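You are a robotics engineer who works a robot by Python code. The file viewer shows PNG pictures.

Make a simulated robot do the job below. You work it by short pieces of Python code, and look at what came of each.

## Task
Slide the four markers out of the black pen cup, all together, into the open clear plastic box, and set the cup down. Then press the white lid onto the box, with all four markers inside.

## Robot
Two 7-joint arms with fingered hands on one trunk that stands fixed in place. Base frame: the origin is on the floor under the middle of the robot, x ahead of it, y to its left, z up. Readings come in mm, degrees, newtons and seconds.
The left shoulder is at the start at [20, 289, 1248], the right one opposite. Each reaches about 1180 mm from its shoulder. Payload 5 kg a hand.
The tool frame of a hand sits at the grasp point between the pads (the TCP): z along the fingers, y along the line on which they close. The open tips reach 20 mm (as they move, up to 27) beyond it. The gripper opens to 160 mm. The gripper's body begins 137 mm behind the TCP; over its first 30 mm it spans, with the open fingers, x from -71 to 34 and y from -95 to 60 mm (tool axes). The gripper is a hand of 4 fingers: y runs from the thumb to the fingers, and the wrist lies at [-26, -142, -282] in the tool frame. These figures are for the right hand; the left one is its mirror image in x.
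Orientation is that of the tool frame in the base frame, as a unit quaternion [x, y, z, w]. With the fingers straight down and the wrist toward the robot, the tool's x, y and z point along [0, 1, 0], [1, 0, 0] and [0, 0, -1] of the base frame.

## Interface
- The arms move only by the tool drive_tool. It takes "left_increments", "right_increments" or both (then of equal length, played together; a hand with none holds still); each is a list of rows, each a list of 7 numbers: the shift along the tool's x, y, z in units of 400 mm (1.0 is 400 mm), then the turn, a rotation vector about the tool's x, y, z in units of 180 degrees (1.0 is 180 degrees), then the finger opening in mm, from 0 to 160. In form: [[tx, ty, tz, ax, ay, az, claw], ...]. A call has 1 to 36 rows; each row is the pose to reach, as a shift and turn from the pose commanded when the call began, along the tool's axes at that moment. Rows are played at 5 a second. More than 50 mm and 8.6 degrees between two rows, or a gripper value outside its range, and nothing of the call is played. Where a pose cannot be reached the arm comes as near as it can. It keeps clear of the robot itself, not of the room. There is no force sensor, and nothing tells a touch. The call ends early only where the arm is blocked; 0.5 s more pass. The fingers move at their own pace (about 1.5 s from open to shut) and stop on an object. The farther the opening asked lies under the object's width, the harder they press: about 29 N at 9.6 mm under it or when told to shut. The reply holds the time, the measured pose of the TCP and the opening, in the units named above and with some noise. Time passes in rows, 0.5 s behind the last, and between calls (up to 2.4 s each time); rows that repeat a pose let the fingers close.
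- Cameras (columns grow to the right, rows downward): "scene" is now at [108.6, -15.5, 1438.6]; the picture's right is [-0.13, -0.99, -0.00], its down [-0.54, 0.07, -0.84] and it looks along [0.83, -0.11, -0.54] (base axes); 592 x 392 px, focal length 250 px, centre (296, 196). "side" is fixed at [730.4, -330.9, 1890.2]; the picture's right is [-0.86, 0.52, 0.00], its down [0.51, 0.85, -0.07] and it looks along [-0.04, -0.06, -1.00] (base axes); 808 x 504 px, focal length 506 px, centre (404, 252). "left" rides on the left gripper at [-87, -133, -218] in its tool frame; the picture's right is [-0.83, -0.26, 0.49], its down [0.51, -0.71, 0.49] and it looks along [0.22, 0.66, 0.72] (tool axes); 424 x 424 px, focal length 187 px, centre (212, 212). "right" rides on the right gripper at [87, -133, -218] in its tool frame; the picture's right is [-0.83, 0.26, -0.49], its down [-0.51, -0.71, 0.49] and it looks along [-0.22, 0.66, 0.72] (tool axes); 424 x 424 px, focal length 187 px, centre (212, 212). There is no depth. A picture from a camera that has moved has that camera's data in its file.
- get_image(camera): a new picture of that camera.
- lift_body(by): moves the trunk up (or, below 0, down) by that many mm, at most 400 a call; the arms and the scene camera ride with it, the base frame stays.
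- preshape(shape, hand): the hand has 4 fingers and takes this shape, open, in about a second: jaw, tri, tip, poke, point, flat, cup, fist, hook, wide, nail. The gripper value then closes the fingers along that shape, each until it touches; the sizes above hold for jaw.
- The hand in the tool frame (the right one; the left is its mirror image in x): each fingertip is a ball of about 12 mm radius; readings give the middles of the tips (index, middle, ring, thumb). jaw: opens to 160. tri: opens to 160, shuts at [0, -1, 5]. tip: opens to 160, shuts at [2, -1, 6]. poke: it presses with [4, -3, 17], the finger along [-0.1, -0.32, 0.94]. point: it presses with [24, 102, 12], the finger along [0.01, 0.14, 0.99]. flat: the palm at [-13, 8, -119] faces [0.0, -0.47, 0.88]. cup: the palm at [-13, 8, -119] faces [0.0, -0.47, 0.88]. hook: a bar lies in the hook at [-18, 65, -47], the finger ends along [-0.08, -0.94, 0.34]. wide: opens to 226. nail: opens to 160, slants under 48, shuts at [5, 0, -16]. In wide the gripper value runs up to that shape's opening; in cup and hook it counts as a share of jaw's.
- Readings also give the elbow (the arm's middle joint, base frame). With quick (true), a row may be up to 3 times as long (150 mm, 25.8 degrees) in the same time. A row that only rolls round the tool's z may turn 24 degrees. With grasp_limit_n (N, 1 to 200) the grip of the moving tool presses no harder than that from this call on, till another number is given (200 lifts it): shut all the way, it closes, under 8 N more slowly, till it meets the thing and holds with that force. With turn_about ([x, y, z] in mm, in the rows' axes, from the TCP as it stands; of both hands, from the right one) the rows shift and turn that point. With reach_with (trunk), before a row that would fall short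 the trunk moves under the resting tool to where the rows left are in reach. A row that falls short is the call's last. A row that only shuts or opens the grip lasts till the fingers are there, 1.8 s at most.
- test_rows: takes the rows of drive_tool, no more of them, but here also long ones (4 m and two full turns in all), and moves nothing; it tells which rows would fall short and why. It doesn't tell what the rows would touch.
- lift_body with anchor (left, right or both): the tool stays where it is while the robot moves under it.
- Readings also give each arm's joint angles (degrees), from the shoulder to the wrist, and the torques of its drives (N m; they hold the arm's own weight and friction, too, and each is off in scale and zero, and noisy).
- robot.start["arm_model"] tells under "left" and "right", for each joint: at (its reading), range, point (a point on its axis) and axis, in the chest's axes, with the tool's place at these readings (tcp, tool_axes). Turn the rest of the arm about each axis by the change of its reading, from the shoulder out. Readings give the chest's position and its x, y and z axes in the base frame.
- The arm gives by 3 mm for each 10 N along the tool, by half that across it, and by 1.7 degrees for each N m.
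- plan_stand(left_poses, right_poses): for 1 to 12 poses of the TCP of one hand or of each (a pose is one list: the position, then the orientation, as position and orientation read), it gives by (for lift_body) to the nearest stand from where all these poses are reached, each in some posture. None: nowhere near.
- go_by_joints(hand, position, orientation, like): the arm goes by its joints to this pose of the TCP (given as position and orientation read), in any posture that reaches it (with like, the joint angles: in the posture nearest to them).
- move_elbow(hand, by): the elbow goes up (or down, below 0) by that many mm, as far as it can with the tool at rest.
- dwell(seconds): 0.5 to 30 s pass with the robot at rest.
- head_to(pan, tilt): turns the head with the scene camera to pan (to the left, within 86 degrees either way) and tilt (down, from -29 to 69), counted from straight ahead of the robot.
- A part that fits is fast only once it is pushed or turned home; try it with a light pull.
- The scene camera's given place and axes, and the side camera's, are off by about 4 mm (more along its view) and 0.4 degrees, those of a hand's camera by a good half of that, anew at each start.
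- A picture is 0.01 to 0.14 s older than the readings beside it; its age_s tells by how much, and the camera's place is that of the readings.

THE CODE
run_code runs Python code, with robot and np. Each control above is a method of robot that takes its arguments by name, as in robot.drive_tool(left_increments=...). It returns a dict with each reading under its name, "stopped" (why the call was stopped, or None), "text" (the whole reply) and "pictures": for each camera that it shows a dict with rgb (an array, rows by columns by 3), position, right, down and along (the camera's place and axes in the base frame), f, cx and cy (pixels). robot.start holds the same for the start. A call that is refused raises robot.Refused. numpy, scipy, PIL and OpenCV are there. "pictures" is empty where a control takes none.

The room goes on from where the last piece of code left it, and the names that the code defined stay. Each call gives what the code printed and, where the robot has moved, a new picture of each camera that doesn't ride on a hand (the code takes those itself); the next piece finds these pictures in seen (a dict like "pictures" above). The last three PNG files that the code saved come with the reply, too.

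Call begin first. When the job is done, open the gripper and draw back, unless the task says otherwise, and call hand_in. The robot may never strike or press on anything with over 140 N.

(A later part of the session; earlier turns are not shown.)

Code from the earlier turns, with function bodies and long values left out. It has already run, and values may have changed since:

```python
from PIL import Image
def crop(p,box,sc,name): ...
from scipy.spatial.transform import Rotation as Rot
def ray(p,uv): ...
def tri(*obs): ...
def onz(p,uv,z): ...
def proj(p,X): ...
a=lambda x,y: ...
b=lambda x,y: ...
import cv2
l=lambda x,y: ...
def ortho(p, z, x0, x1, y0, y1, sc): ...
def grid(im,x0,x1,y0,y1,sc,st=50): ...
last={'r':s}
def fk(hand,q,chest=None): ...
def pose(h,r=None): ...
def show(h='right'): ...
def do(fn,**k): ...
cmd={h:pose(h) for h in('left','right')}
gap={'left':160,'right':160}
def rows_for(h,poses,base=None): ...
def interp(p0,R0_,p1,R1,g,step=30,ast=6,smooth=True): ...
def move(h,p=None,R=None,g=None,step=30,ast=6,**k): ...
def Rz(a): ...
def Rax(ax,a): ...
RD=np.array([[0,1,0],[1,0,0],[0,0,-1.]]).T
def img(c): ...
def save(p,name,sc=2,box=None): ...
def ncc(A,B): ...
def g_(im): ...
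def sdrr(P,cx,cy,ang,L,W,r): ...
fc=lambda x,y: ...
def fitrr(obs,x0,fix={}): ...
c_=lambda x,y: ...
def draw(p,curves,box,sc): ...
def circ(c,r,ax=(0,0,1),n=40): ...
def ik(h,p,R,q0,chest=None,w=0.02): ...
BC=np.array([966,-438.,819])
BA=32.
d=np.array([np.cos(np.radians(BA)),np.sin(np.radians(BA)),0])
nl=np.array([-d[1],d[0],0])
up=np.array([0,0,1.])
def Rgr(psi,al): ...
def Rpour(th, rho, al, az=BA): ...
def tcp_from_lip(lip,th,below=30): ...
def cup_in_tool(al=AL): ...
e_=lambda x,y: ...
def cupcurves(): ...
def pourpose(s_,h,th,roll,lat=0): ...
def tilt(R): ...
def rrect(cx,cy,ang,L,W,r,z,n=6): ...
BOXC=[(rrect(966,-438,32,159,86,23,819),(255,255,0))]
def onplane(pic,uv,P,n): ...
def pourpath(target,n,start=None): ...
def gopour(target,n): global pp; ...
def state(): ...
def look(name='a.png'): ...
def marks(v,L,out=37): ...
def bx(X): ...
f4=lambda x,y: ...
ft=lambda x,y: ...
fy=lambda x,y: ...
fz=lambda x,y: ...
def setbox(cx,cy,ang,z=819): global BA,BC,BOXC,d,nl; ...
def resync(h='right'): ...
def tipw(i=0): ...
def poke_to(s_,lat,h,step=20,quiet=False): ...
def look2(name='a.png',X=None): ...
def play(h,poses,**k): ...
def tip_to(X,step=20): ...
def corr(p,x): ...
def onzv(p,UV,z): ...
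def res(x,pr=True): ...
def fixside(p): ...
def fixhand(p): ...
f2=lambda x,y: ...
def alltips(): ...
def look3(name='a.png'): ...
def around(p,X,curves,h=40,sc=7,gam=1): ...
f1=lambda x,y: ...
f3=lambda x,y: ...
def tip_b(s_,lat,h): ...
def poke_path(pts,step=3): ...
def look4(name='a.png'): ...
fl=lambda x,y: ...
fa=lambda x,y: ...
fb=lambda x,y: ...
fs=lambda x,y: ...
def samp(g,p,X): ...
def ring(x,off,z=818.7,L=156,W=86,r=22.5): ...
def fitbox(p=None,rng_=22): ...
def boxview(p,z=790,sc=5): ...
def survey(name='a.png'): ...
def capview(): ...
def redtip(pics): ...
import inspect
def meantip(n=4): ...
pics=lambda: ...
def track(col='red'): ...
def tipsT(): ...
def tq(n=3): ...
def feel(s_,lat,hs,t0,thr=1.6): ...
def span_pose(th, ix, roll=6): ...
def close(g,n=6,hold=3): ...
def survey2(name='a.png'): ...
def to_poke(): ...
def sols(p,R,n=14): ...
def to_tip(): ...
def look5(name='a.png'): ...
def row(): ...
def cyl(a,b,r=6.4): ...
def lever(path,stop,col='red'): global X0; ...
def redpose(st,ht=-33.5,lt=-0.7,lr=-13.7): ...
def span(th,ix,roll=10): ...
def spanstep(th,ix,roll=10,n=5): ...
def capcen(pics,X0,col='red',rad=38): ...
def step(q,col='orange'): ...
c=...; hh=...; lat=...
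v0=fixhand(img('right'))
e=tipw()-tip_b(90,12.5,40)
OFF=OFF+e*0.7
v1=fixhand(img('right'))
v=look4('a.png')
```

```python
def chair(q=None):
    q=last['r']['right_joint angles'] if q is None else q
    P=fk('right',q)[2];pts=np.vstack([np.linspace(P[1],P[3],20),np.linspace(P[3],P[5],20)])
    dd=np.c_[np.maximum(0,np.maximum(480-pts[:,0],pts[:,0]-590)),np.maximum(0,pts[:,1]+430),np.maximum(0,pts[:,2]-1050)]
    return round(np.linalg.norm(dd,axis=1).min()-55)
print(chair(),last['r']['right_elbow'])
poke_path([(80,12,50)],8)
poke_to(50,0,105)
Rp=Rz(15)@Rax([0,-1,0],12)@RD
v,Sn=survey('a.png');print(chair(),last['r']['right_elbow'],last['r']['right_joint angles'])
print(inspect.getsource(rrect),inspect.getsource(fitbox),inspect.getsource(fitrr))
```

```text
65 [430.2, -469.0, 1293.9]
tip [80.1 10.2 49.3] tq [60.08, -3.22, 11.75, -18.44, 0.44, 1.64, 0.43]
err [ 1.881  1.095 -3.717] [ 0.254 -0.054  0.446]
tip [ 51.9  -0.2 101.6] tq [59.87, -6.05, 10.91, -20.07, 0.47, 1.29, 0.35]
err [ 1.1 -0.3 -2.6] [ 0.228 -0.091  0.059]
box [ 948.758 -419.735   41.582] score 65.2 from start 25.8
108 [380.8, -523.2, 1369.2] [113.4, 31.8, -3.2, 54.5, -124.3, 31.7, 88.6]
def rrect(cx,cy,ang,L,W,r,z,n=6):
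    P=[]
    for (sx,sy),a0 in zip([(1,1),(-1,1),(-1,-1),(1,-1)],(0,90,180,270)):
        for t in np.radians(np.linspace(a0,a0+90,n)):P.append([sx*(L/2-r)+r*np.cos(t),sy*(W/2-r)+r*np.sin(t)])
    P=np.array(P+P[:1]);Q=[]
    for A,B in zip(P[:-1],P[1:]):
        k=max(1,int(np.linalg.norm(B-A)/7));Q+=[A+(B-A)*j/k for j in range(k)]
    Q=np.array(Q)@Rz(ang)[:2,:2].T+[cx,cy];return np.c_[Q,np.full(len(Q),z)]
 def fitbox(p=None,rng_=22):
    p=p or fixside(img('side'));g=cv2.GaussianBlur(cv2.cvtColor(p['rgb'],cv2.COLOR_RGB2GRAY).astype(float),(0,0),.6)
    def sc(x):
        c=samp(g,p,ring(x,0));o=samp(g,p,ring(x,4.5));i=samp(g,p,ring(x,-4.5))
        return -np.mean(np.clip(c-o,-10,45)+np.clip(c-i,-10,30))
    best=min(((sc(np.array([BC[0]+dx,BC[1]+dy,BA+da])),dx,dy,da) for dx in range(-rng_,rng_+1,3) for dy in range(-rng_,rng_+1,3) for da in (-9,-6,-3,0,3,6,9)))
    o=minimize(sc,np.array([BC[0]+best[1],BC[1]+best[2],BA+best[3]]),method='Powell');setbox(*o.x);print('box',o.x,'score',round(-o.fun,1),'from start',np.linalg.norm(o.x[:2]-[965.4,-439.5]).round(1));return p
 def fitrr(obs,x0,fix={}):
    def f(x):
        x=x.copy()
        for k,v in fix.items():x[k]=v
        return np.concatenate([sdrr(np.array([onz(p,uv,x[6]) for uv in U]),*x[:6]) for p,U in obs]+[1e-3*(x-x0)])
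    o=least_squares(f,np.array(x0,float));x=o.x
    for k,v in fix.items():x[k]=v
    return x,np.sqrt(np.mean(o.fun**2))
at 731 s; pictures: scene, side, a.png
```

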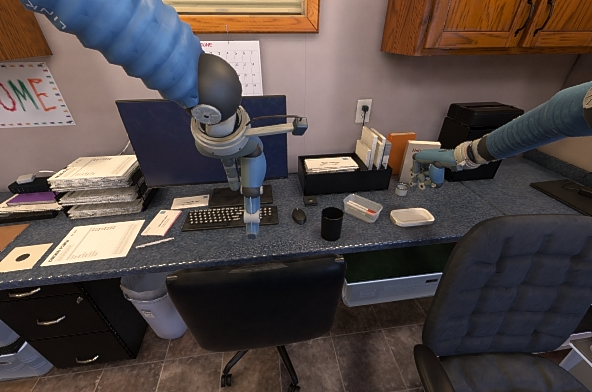

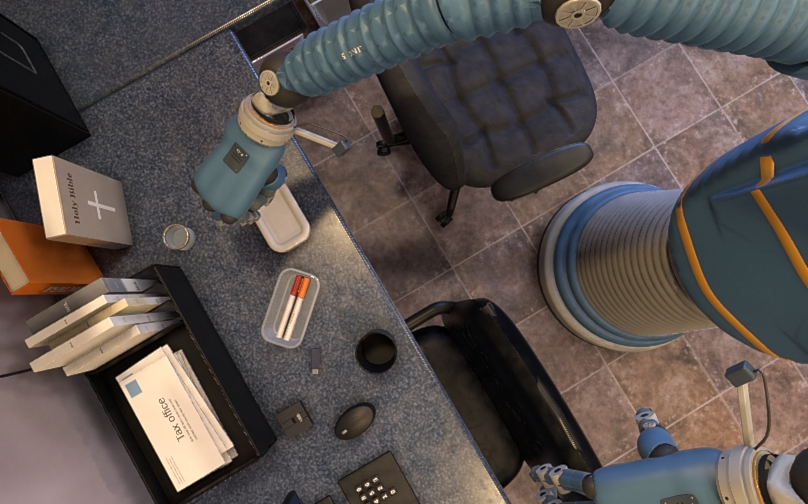

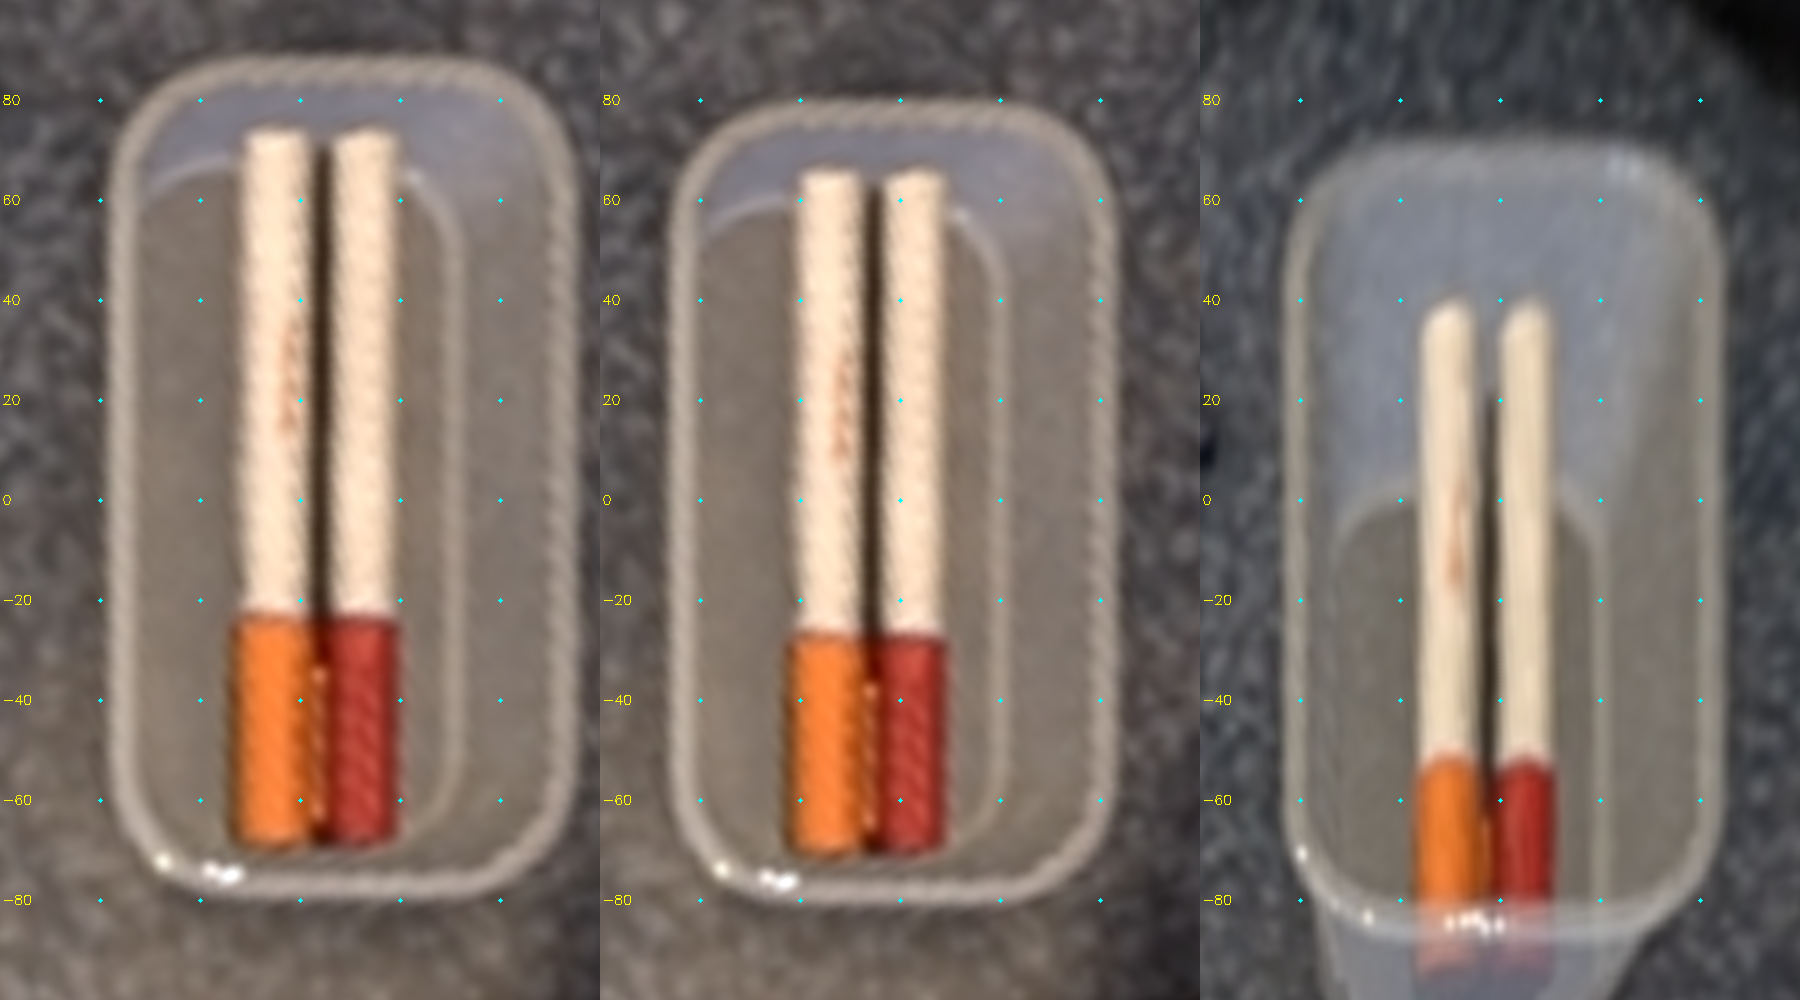

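```python
move('right',[930,-760+0,1000] if False else [880,-520,1040],Rz(0)@Rax([0,-1,0],8)@RD)
move('right',[860,-700,1000],Rz(0)@Rax([0,-1,0],10)@RD);print(chair())
v=fixhand(img('right'));Sn=fixside(img('side'))
LC=np.array([880.1,-621.3,786]);LID=[(rrect(880.1,-621.3,90,170,98,29,770),(255,255,0)),(rrect(880.1,-621.3,90,137,66.5,14,784.5),(255,0,255))]
Image.fromarray(np.hstack([around(v,LC,LID,60,7,1.3),around(Sn,LC,LID,60,7,1.3)])).save('a.png')
pl=np.array([880.1,-621.3,784]);pb=tip_b(0,0,15)
for q in sols(pl+up*200,RD): print('above lid',np.round(q),np.round(fk('right',q)[2][3]))
q,e=ik('right',pl,RD,[105,28,0,45,55,-40,-85]);print('pick',np.round(q),e,chair(q))
for a in np.linspace(0,1,7):
    q,e=ik('right',pl*(1-a)+pb*a+up*(90*np.sin(np.pi*a)**.5),Rz((BA-90)*a)@RD,q);print(np.round(q),round(e,1),chair(q))
```

```text
err [-1.   0.3 -0.8] [ 0.    -0.275  0.   ]
err [ 1.8 -0.1 -0.9] [ 0.14  -0.059  0.256]
168
above lid [ 116.   15.  -30.   53. -123.   39.  121.] [ 419. -426. 1410.]
above lid [114.  13. -36.  53.  66. -43. -61.] [ 427. -408. 1401.]
above lid [120.  30.   1.  53.   5. -31. -34.] [ 374. -514. 1414.]
above lid [118.  40.  23.  53. -32. -33. -15.] [ 349. -566. 1385.]
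above lid [117.  40.  24.  53. 146.  34. 166.] [ 348. -568. 1383.]
pick [ 99.  23. -13.  45.  55. -28. -65.] 0.006090912717729169 43
[ 99.  23. -13.  45.  55. -28. -65.] 0.0 43
[108.  15. -21.  55.  55. -24. -53.] 0.0 107
[110.   7. -27.  59.  56. -22. -39.] 0.0 135
[109.  -1. -35.  60.  54. -23. -21.] 0.0 151
[106.  -8. -40.  58.  47. -26.   0.] 0.0 160
[103. -11. -43.  54.  35. -30.  23.] 0.0 170
[ 95. -12. -45.  43.  24. -36.  47.] 0.0 159
at 736 s; pictures: scene, side, a.png
```

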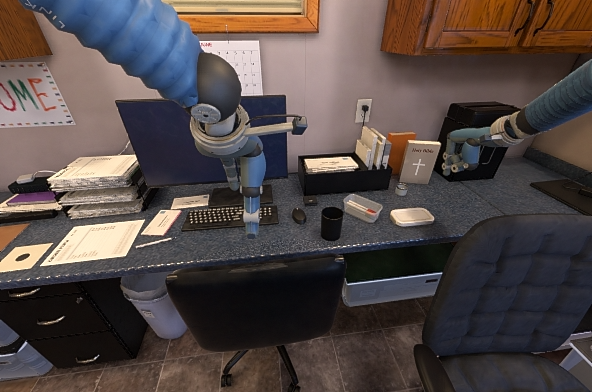

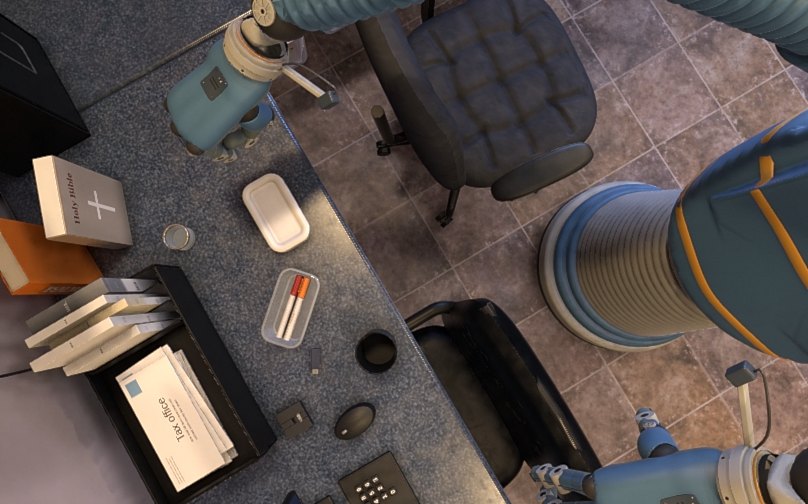

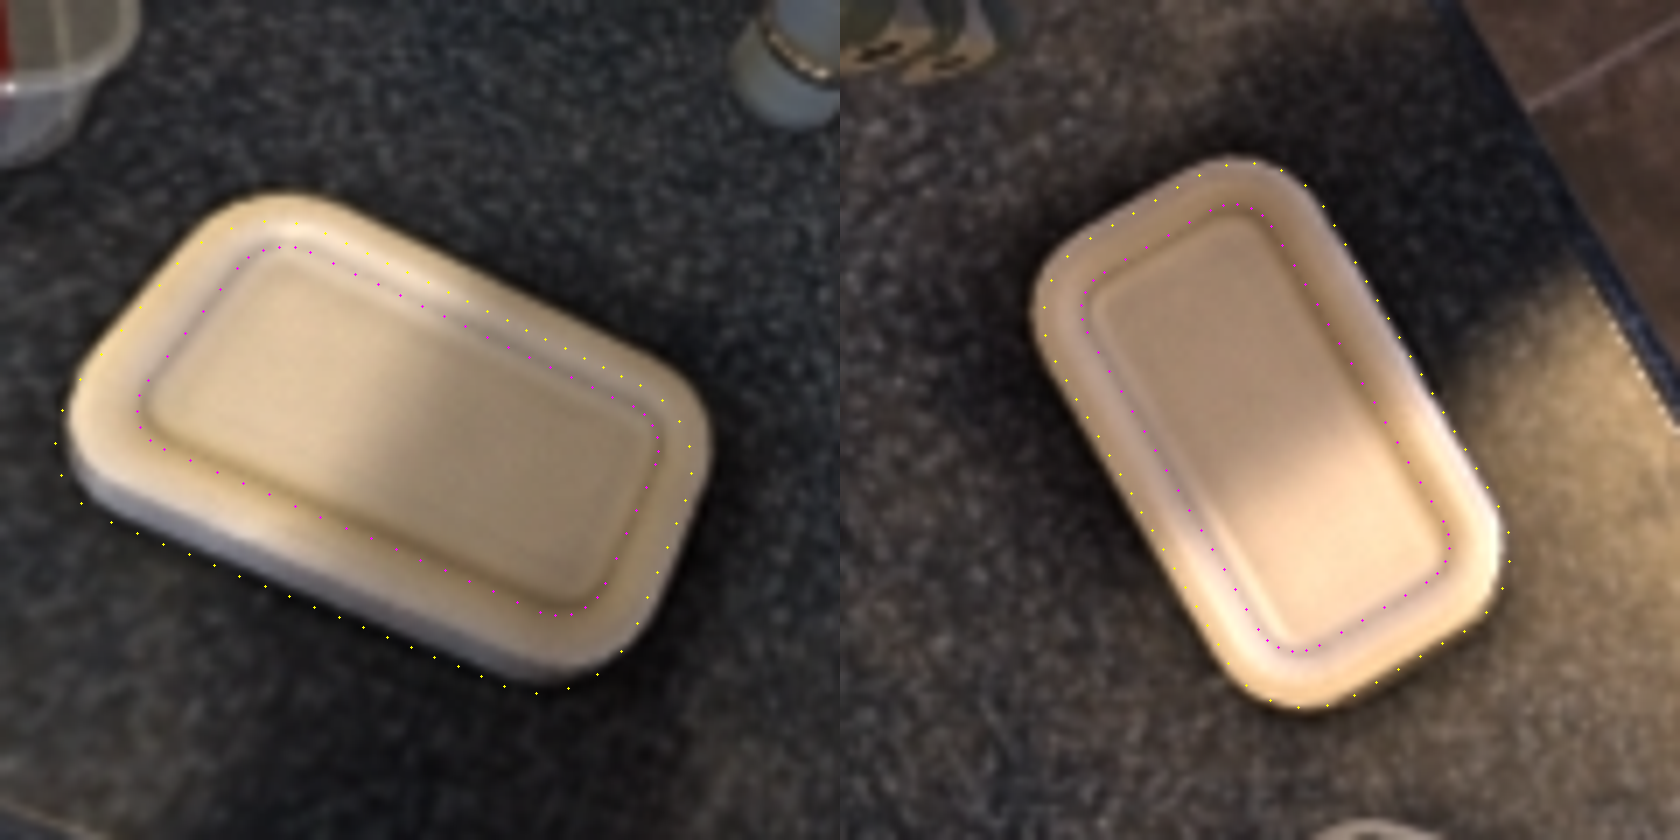

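```python
move('right',[860,-560,1100],RD)
print(last['r']['right_joint angles'])
q,e=ik('right',np.array([860,-560,1100.]),RD,[125,15,-25,65,60,-45,-60]);print(np.round(q),e)
r=do('go_by_joints',hand='right',position=[860,-560,1100],orientation=Rot.from_matrix(RD).as_quat().tolist(),like=q.tolist())
print(r['stopped'],r['right_position'],r['right_joint angles'],r['right_elbow'],chair())
cmd['right']=(np.array([860,-560,1100.]),RD.copy())
do('preshape',shape='jaw',hand='right');do('dwell',seconds=1.5);gap['right']=160;print(tipsT())
```

```text
err [1.1 0.9 0.1] [-0.081 -0.081  0.   ]
[130.9, 8.8, -29.7, 65.9, -130.0, 39.4, 126.6]
[128.   7. -33.  63.  55. -42. -54.] 0.001857216869640415
None [860.8, -560.5, 1100.0] [130.1, 7.6, -31.9, 65.6, 52.5, -40.7, -54.1] [375.0, -366.1, 1512.7] 305
[[ 10.8  92.    5.1]
 [-20.   92.3   6.2]
 [-48.1  92.5  -0.3]
 [  0.7 -93.6   2.7]]
at 747 s; pictures: scene, side
```

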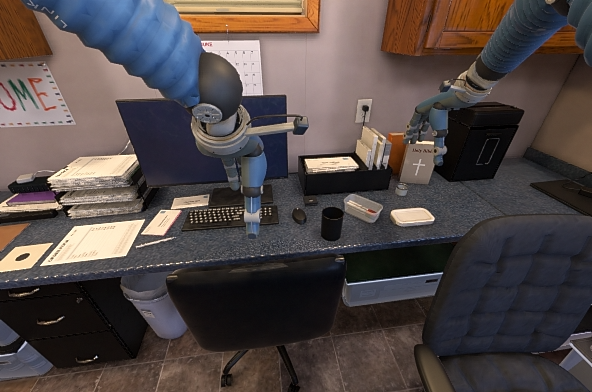

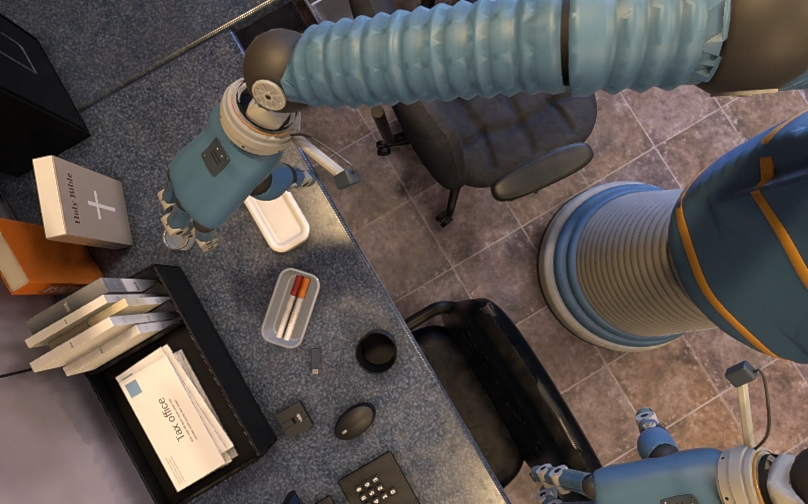

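```python
PG=np.array([880.6,-612,782.5])
move('right',PG+up*150,RD,g=126);print(chair(),last['r']['right_joint angles'],last['r']['right_elbow'])
move('right',PG+up*45,RD,step=15);print(chair(),last['r']['right_joint angles'],last['r']['right_elbow'])
print(np.round(alltips(),1))
def looklid(X,curves,name='a.png'):
    v=fixhand(img('right'));Ln=img('left');Cn=img('scene');cv=[(alltips(),(255,0,0))]
    Image.fromarray(np.hstack([around(v,X,cv+curves,100,3,1),around(Cn,X,[],30,10,.8),around(Ln,X,[],37.5,8,.8)])).save(name);return v
v=looklid(LC,LID)
```

```text
err [ 3.4 -0.2 -1.6] [-0.081  0.243 -0.081]
165 [114.8, 16.5, -24.9, 56.1, 56.3, -33.8, -61.9] [420.5, -431.7, 1400.0]
err [ 1.  -1.3 -0.4] [ 0.     0.162 -0.081]
82 [106.3, 19.3, -19.4, 52.9, 60.2, -28.7, -67.8] [433.7, -449.4, 1333.4]
[[ 957.1 -602.4  820.6]
 [ 957.4 -632.8  821.3]
 [ 957.7 -660.9  826.8]
 [ 805.  -612.8  822.4]]
at 754 s; pictures: scene, side, a.png
```

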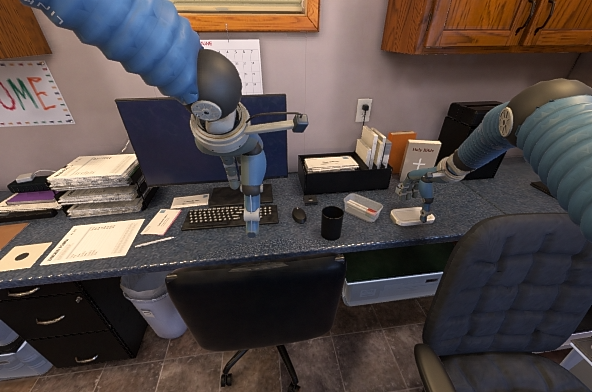

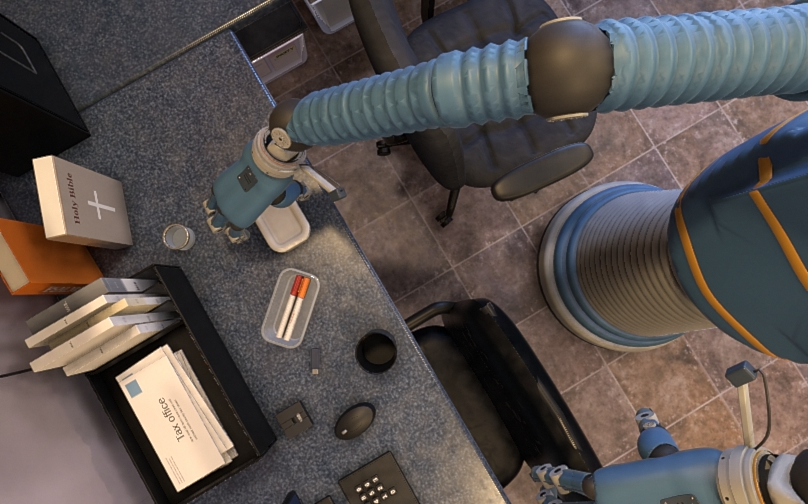

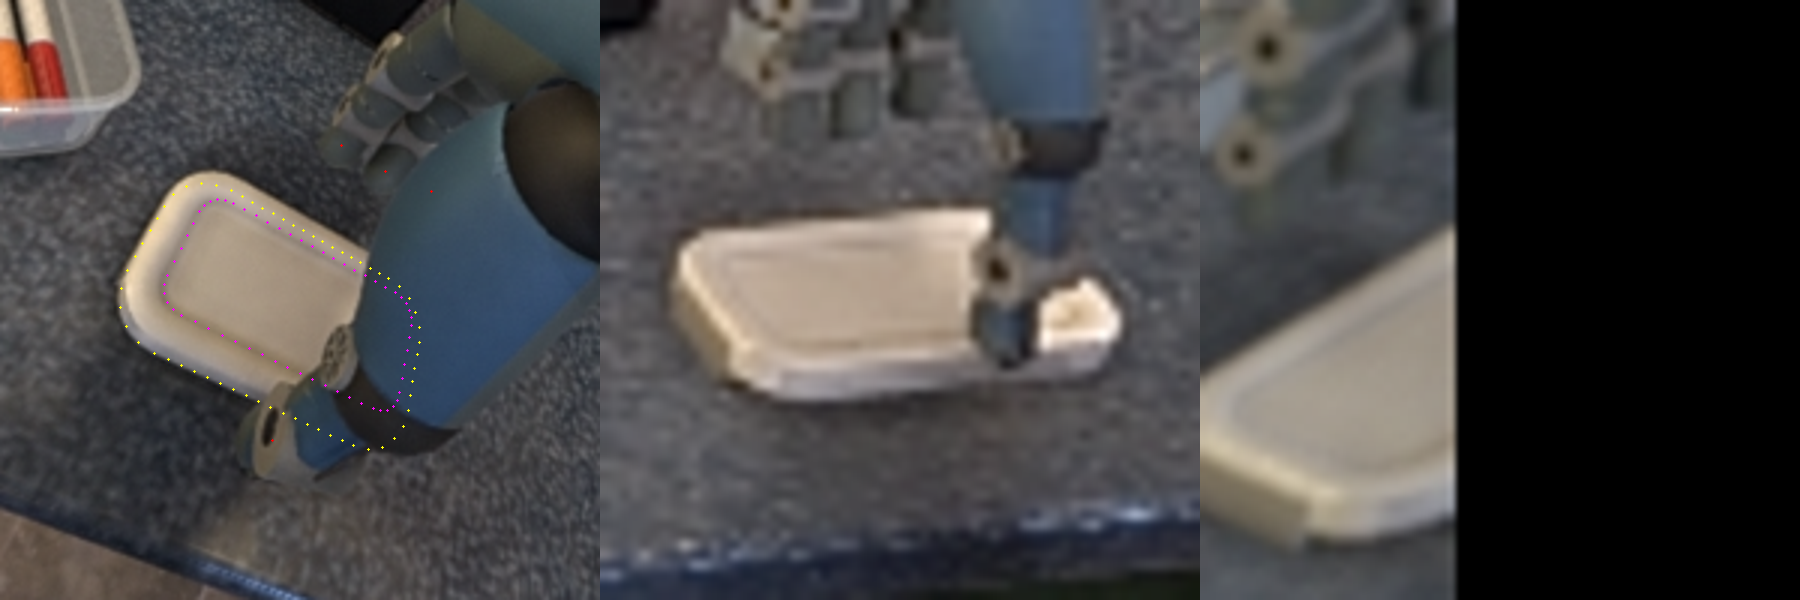

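```python
PG=np.array([880.0,-611.5,784.5])
move('right',PG+up*15,RD,step=8);t0=tq(1)
move('right',PG,RD,step=4);print(chair(),np.round(tq(1)-t0,2));print(np.round(alltips(),1))
close(80,12,6);print(np.round(alltips(),1),last['r']['right_finger_gap'])
v=looklid(LC,LID)
```

```text
err [ 0.7  0.  -1.4] [-0.081  0.243  0.   ]
err [ 0.5  0.1 -0.8] [0.    0.162 0.   ]
50 [ 0.06  0.22  0.01  0.4  -0.07  0.03  0.1 ]
[[ 956.2 -600.5  777.5]
 [ 956.5 -630.9  778.2]
 [ 956.8 -659.   783.7]
 [ 804.1 -610.9  779.3]]
g 80 92.3 [array([-128.8, -128.2,  -39.2]), array([-224.6,  -57.1,  -38.5])]
[[ 937.5 -601.1  779.8]
 [ 938.6 -630.5  779.1]
 [ 937.5 -660.4  786.4]
 [ 818.7 -611.5  780.5]] 92.3
at 760 s; pictures: scene, side, a.png
```

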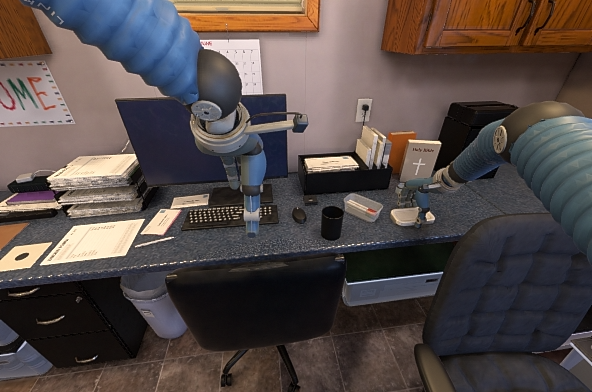

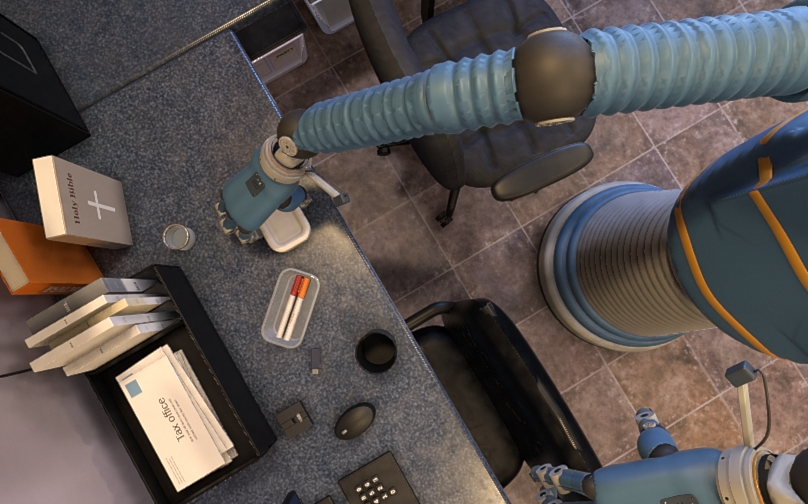

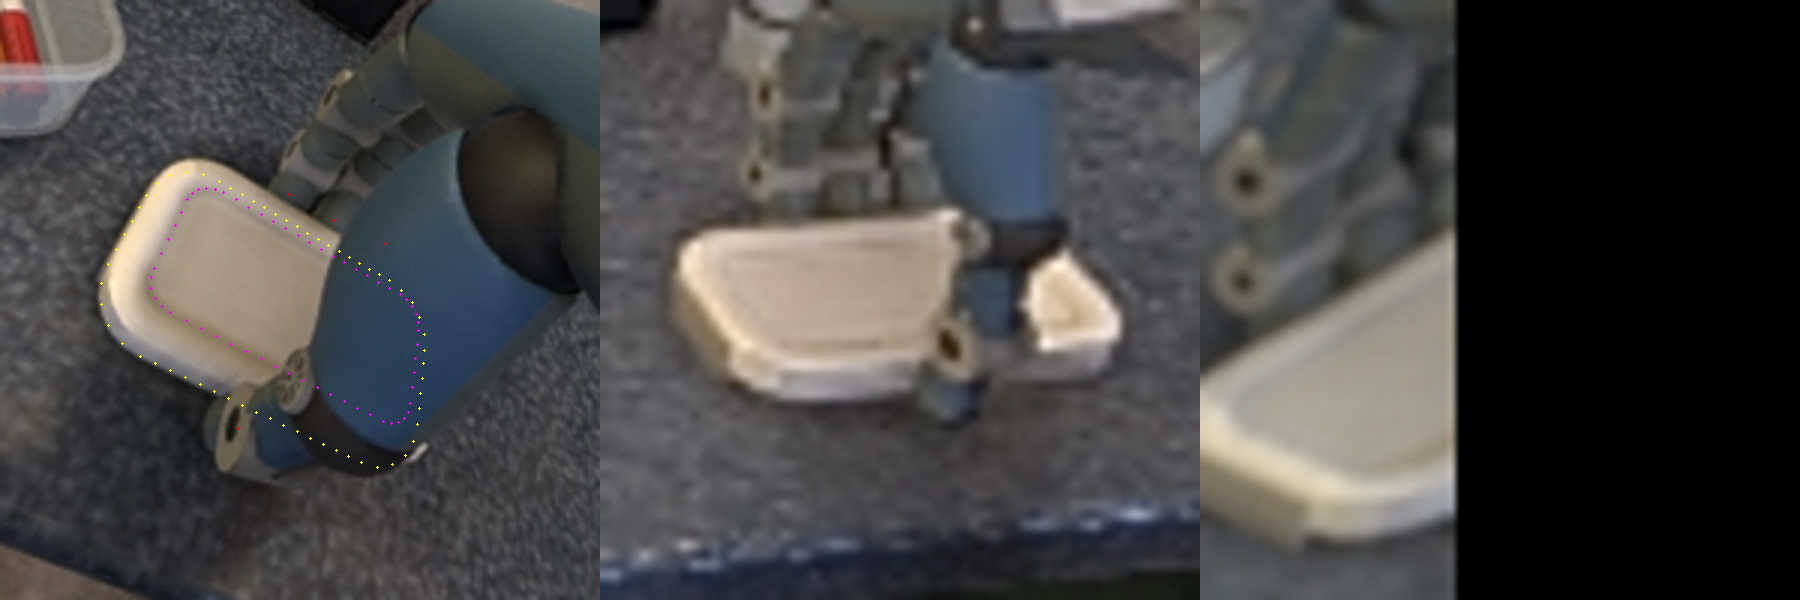

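```python
pm,Rm=pose('right');vg=v
LT=Rm.T@(np.array([880.1,-621.3,784.5])-pm);LR=Rm.T@Rz(90)   # lid (groove-plane centre, axes) in the tool frame
print(LT)
def lidcurves(LT_=None,LR_=None,pr=None):
    pm,Rm=pr or pose('right');LT_=LT if LT_ is None else LT_;LR_=LR if LR_ is None else LR_
    f=lambda P:(P@LR_.T+LT_)@Rm.T+pm
    return [(f(rrect(0,0,0,168,97,28,-10.5)),(255,255,0)),(f(rrect(0,0,0,137,66.5,14,0)),(255,0,255))]
move('right',PG+up*30,RD,step=6);print(last['r']['right_finger_gap'])
v=looklid(LC+up*30,lidcurves())
Image.fromarray(np.hstack([draw(vg,[],(60,200,260,400),4),draw(v,[],(60,200,260,400),4)])).save('b.png')
```

```text
[-9.9    0.018  1.4  ]
err [-0.5  0.3  0.5] [ 0.     0.162 -0.081]
93.4
at 762 s; pictures: scene, side, a.png, b.png
```

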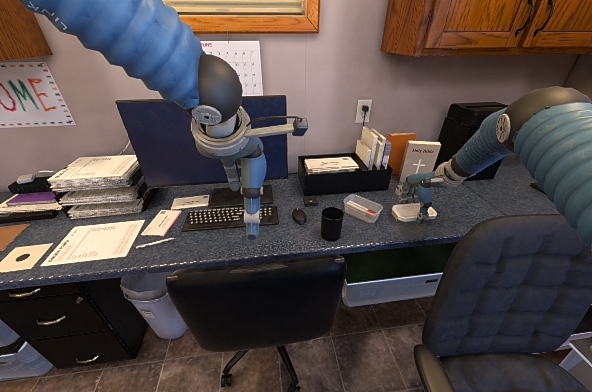

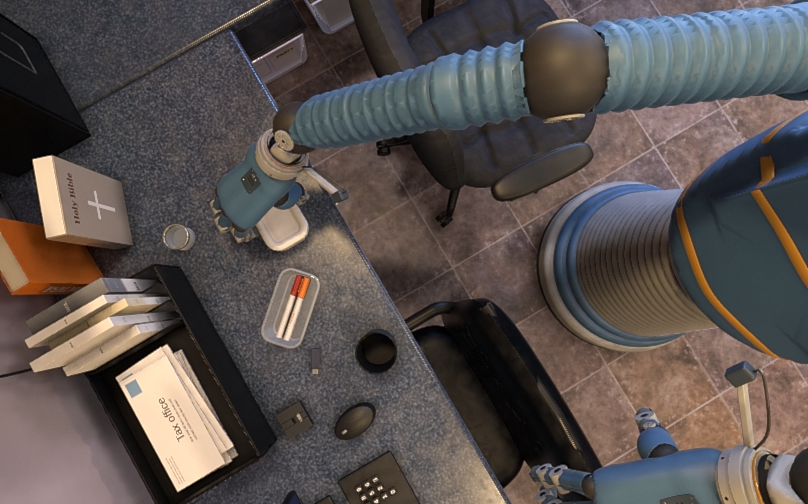

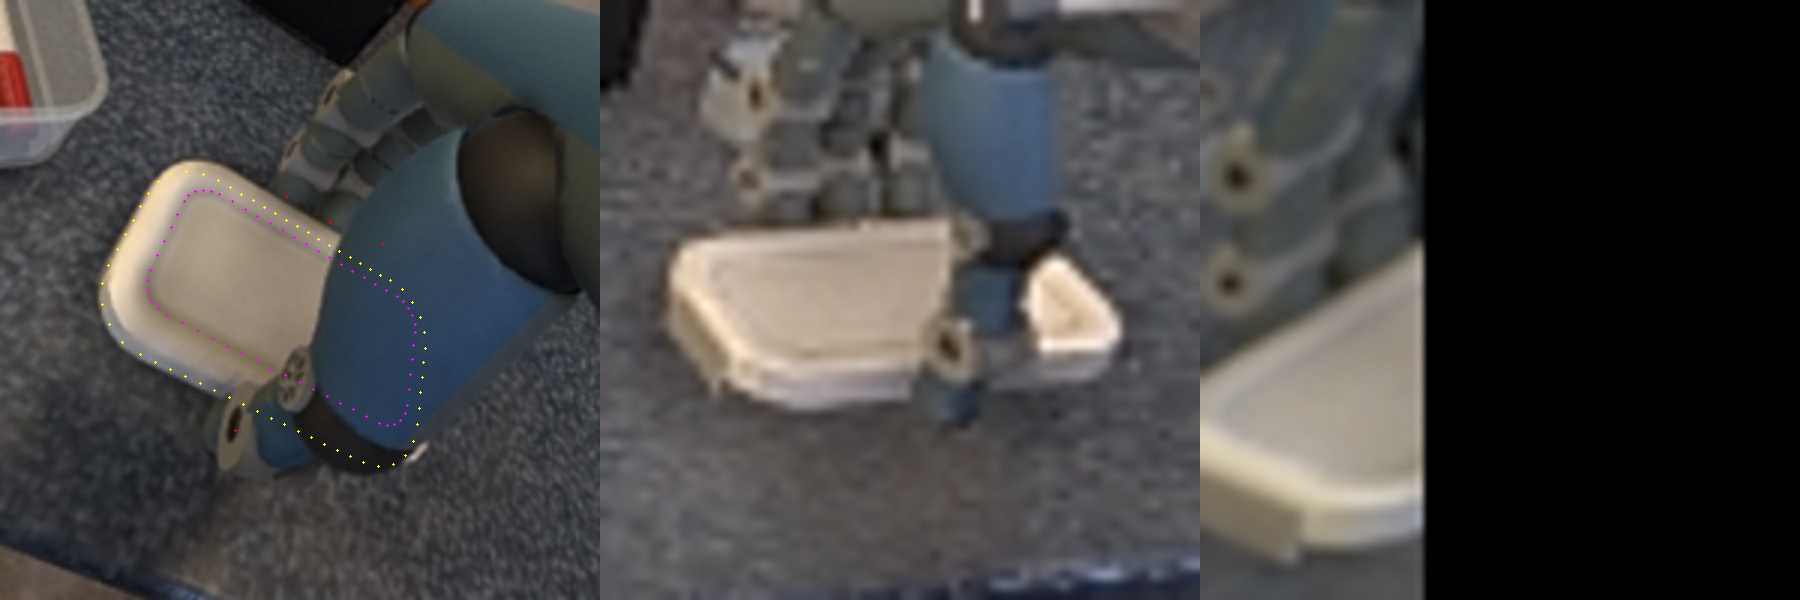

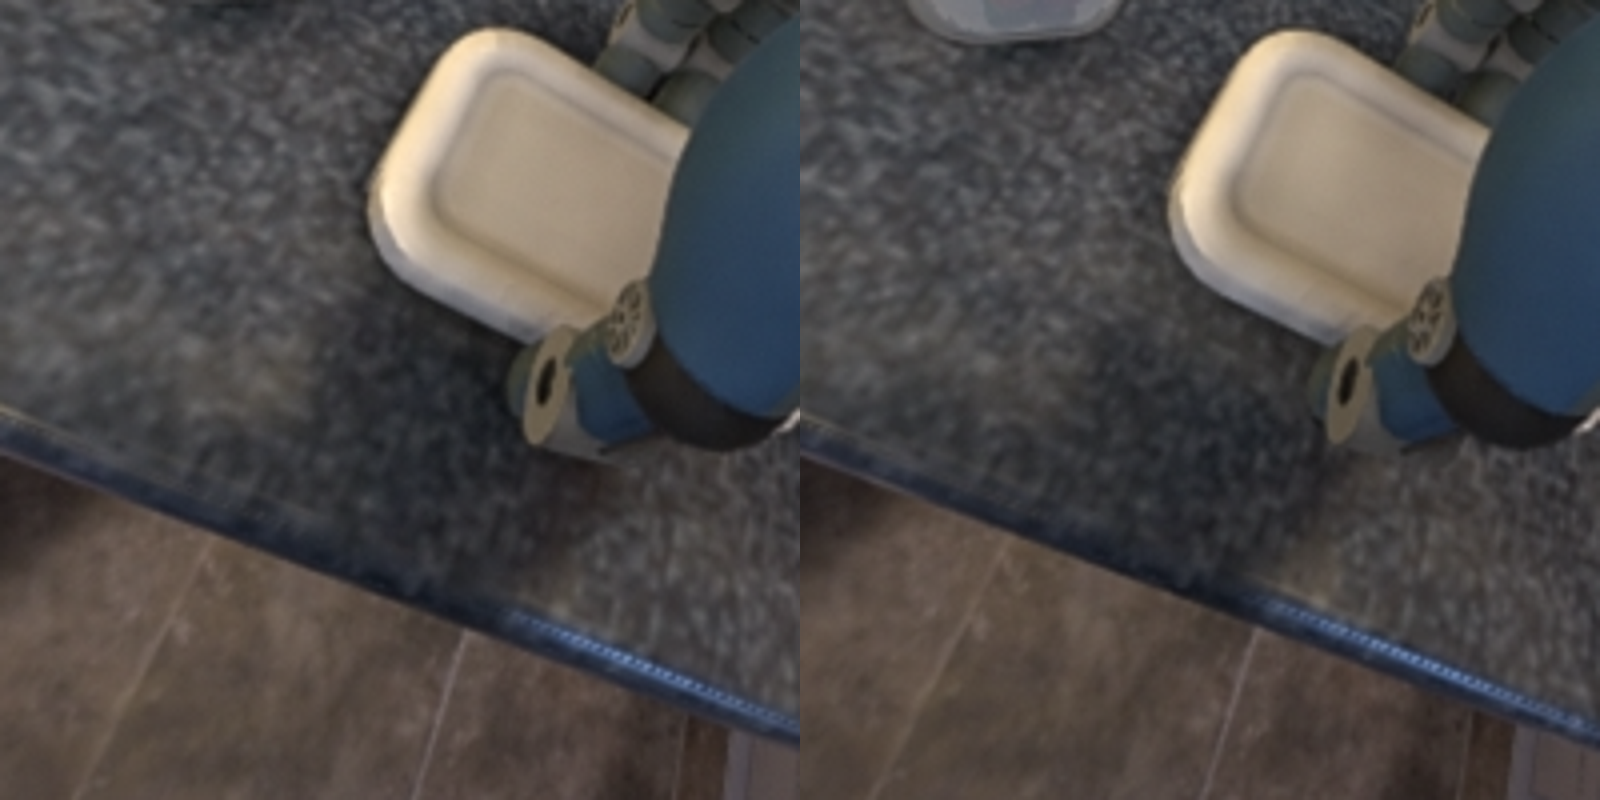

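```python
def lidpose(s_,lat,z,yaw=0):
    R_=Rz(BA+yaw)@LR.T;return BC*[1,1,0]+d*s_+nl*lat+up*z-R_@LT,R_
move('right',PG+up*120,RD,step=15)
p2,R2=lidpose(0,0,905)
move('right',p2,R2,step=14,ast=3.5);print(last['r']['right_finger_gap'],last['r']['right_joint angles'],last['r']['right_elbow'],chair())
def looklid2(name='a.png'):
    v=fixhand(img('right'));Ln=img('left');Cn=img('scene');S_=fixside(img('side'));X=BC+up*10
    Image.fromarray(np.vstack([np.hstack([around(v,X,lidcurves()+[(BOXC[0][0],(0,255,0))],112.5,4,1),around(S_,X,lidcurves()+[(BOXC[0][0],(0,255,0))],56.25,8,1)]),np.hstack([around(Cn,X,[],32.15,14,.8)[:900,:900],around(Ln,X,[],45,10,.8)])])).save(name);return v,S_
v,S_=looklid2()
```

```text
err [-0.8  0.8 -0.5] [ 0.     0.162 -0.081]
err [ 0.636  0.764 -1.5  ] [-0.07   0.403 -0.281]
91.9 [95.9, -17.9, -63.9, 46.6, 48.4, -43.9, 34.4] [453.6, -180.6, 1276.7] 206
Traceback (most recent call last):
  File "code143", line 10, in <module>
    v,S_=looklid2()
         ~~~~~~~~^^
  File "code143", line 9, in looklid2
    Image.fromarray(np.vstack([np.hstack([around(v,X,lidcurves()+[(BOXC[0][0],(0,255,0))],112.5,4,1),around(S_,X,lidcurves()+[(BOXC[0][0],(0,255,0))],56.25,8,1)]),np.hstack([around(Cn,X,[],32.15,14,.8)[:900,:900],around(Ln,X,[],45,10,.8)])])).save(name);return v,S_
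                               ~~~~~~~~~^^^^^^^^^^^^^^^^^^^^^^^^^^^^^^^^^^^^^^^^^^^^^^^^^^^^^^^^^^^^^^^^^^^^^^^^^^^^^^^^^^^^^^^^^^^^^^^^^^^^^^^^^^^^^^^^^^^^^^^^^^
ValueError: all the input array dimensions except for the concatenation axis must match exactly, but along dimension 0, the array at index 0 has size 900 and the array at index 1 has size 896
at 769 s; pictures: scene, side
```

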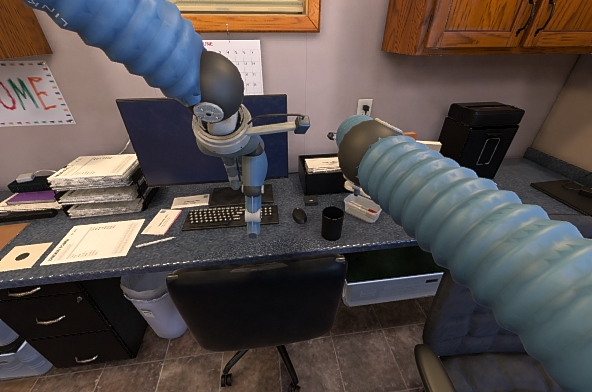

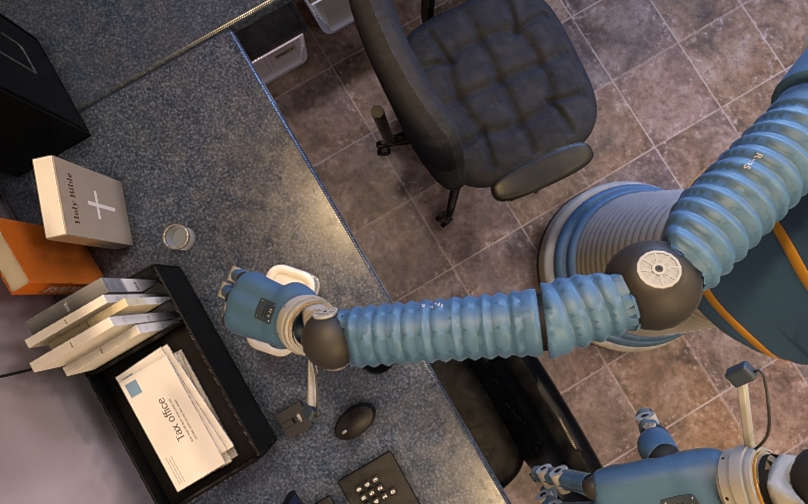

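```python
r=do('move_elbow',hand='right',by=80);print(r['right_elbow'],r['right_joint angles'],r['right_finger_gap'],pose('right')[0]-p2)
def looklid2(name='a.png'):
    v=fixhand(img('right'));Ln=img('left');Cn=img('scene');S_=fixside(img('side'));X=BC+up*10;cv=lidcurves()+[(BOXC[0][0],(0,255,0))]
    rs=lambda a:cv2.resize(a,(800,800),interpolation=cv2.INTER_AREA)
    Image.fromarray(np.vstack([np.hstack([rs(around(v,X,cv,100,4,1)),rs(around(S_,X,cv,50,8,1))]),np.hstack([rs(around(Cn,X,[],40,10,.8)),rs(around(Ln,X,[],40,10,.8))])])).save(name);return v,S_
v,S_=looklid2()
```

```text
[456.1, -280.4, 1356.8] [108.2, -2.1, -11.5, 46.9, -25.3, -38.9, 66.3] 91.7 [ 0.836 -0.436 -1.2  ]
at 771 s; pictures: scene, side, a.png
```

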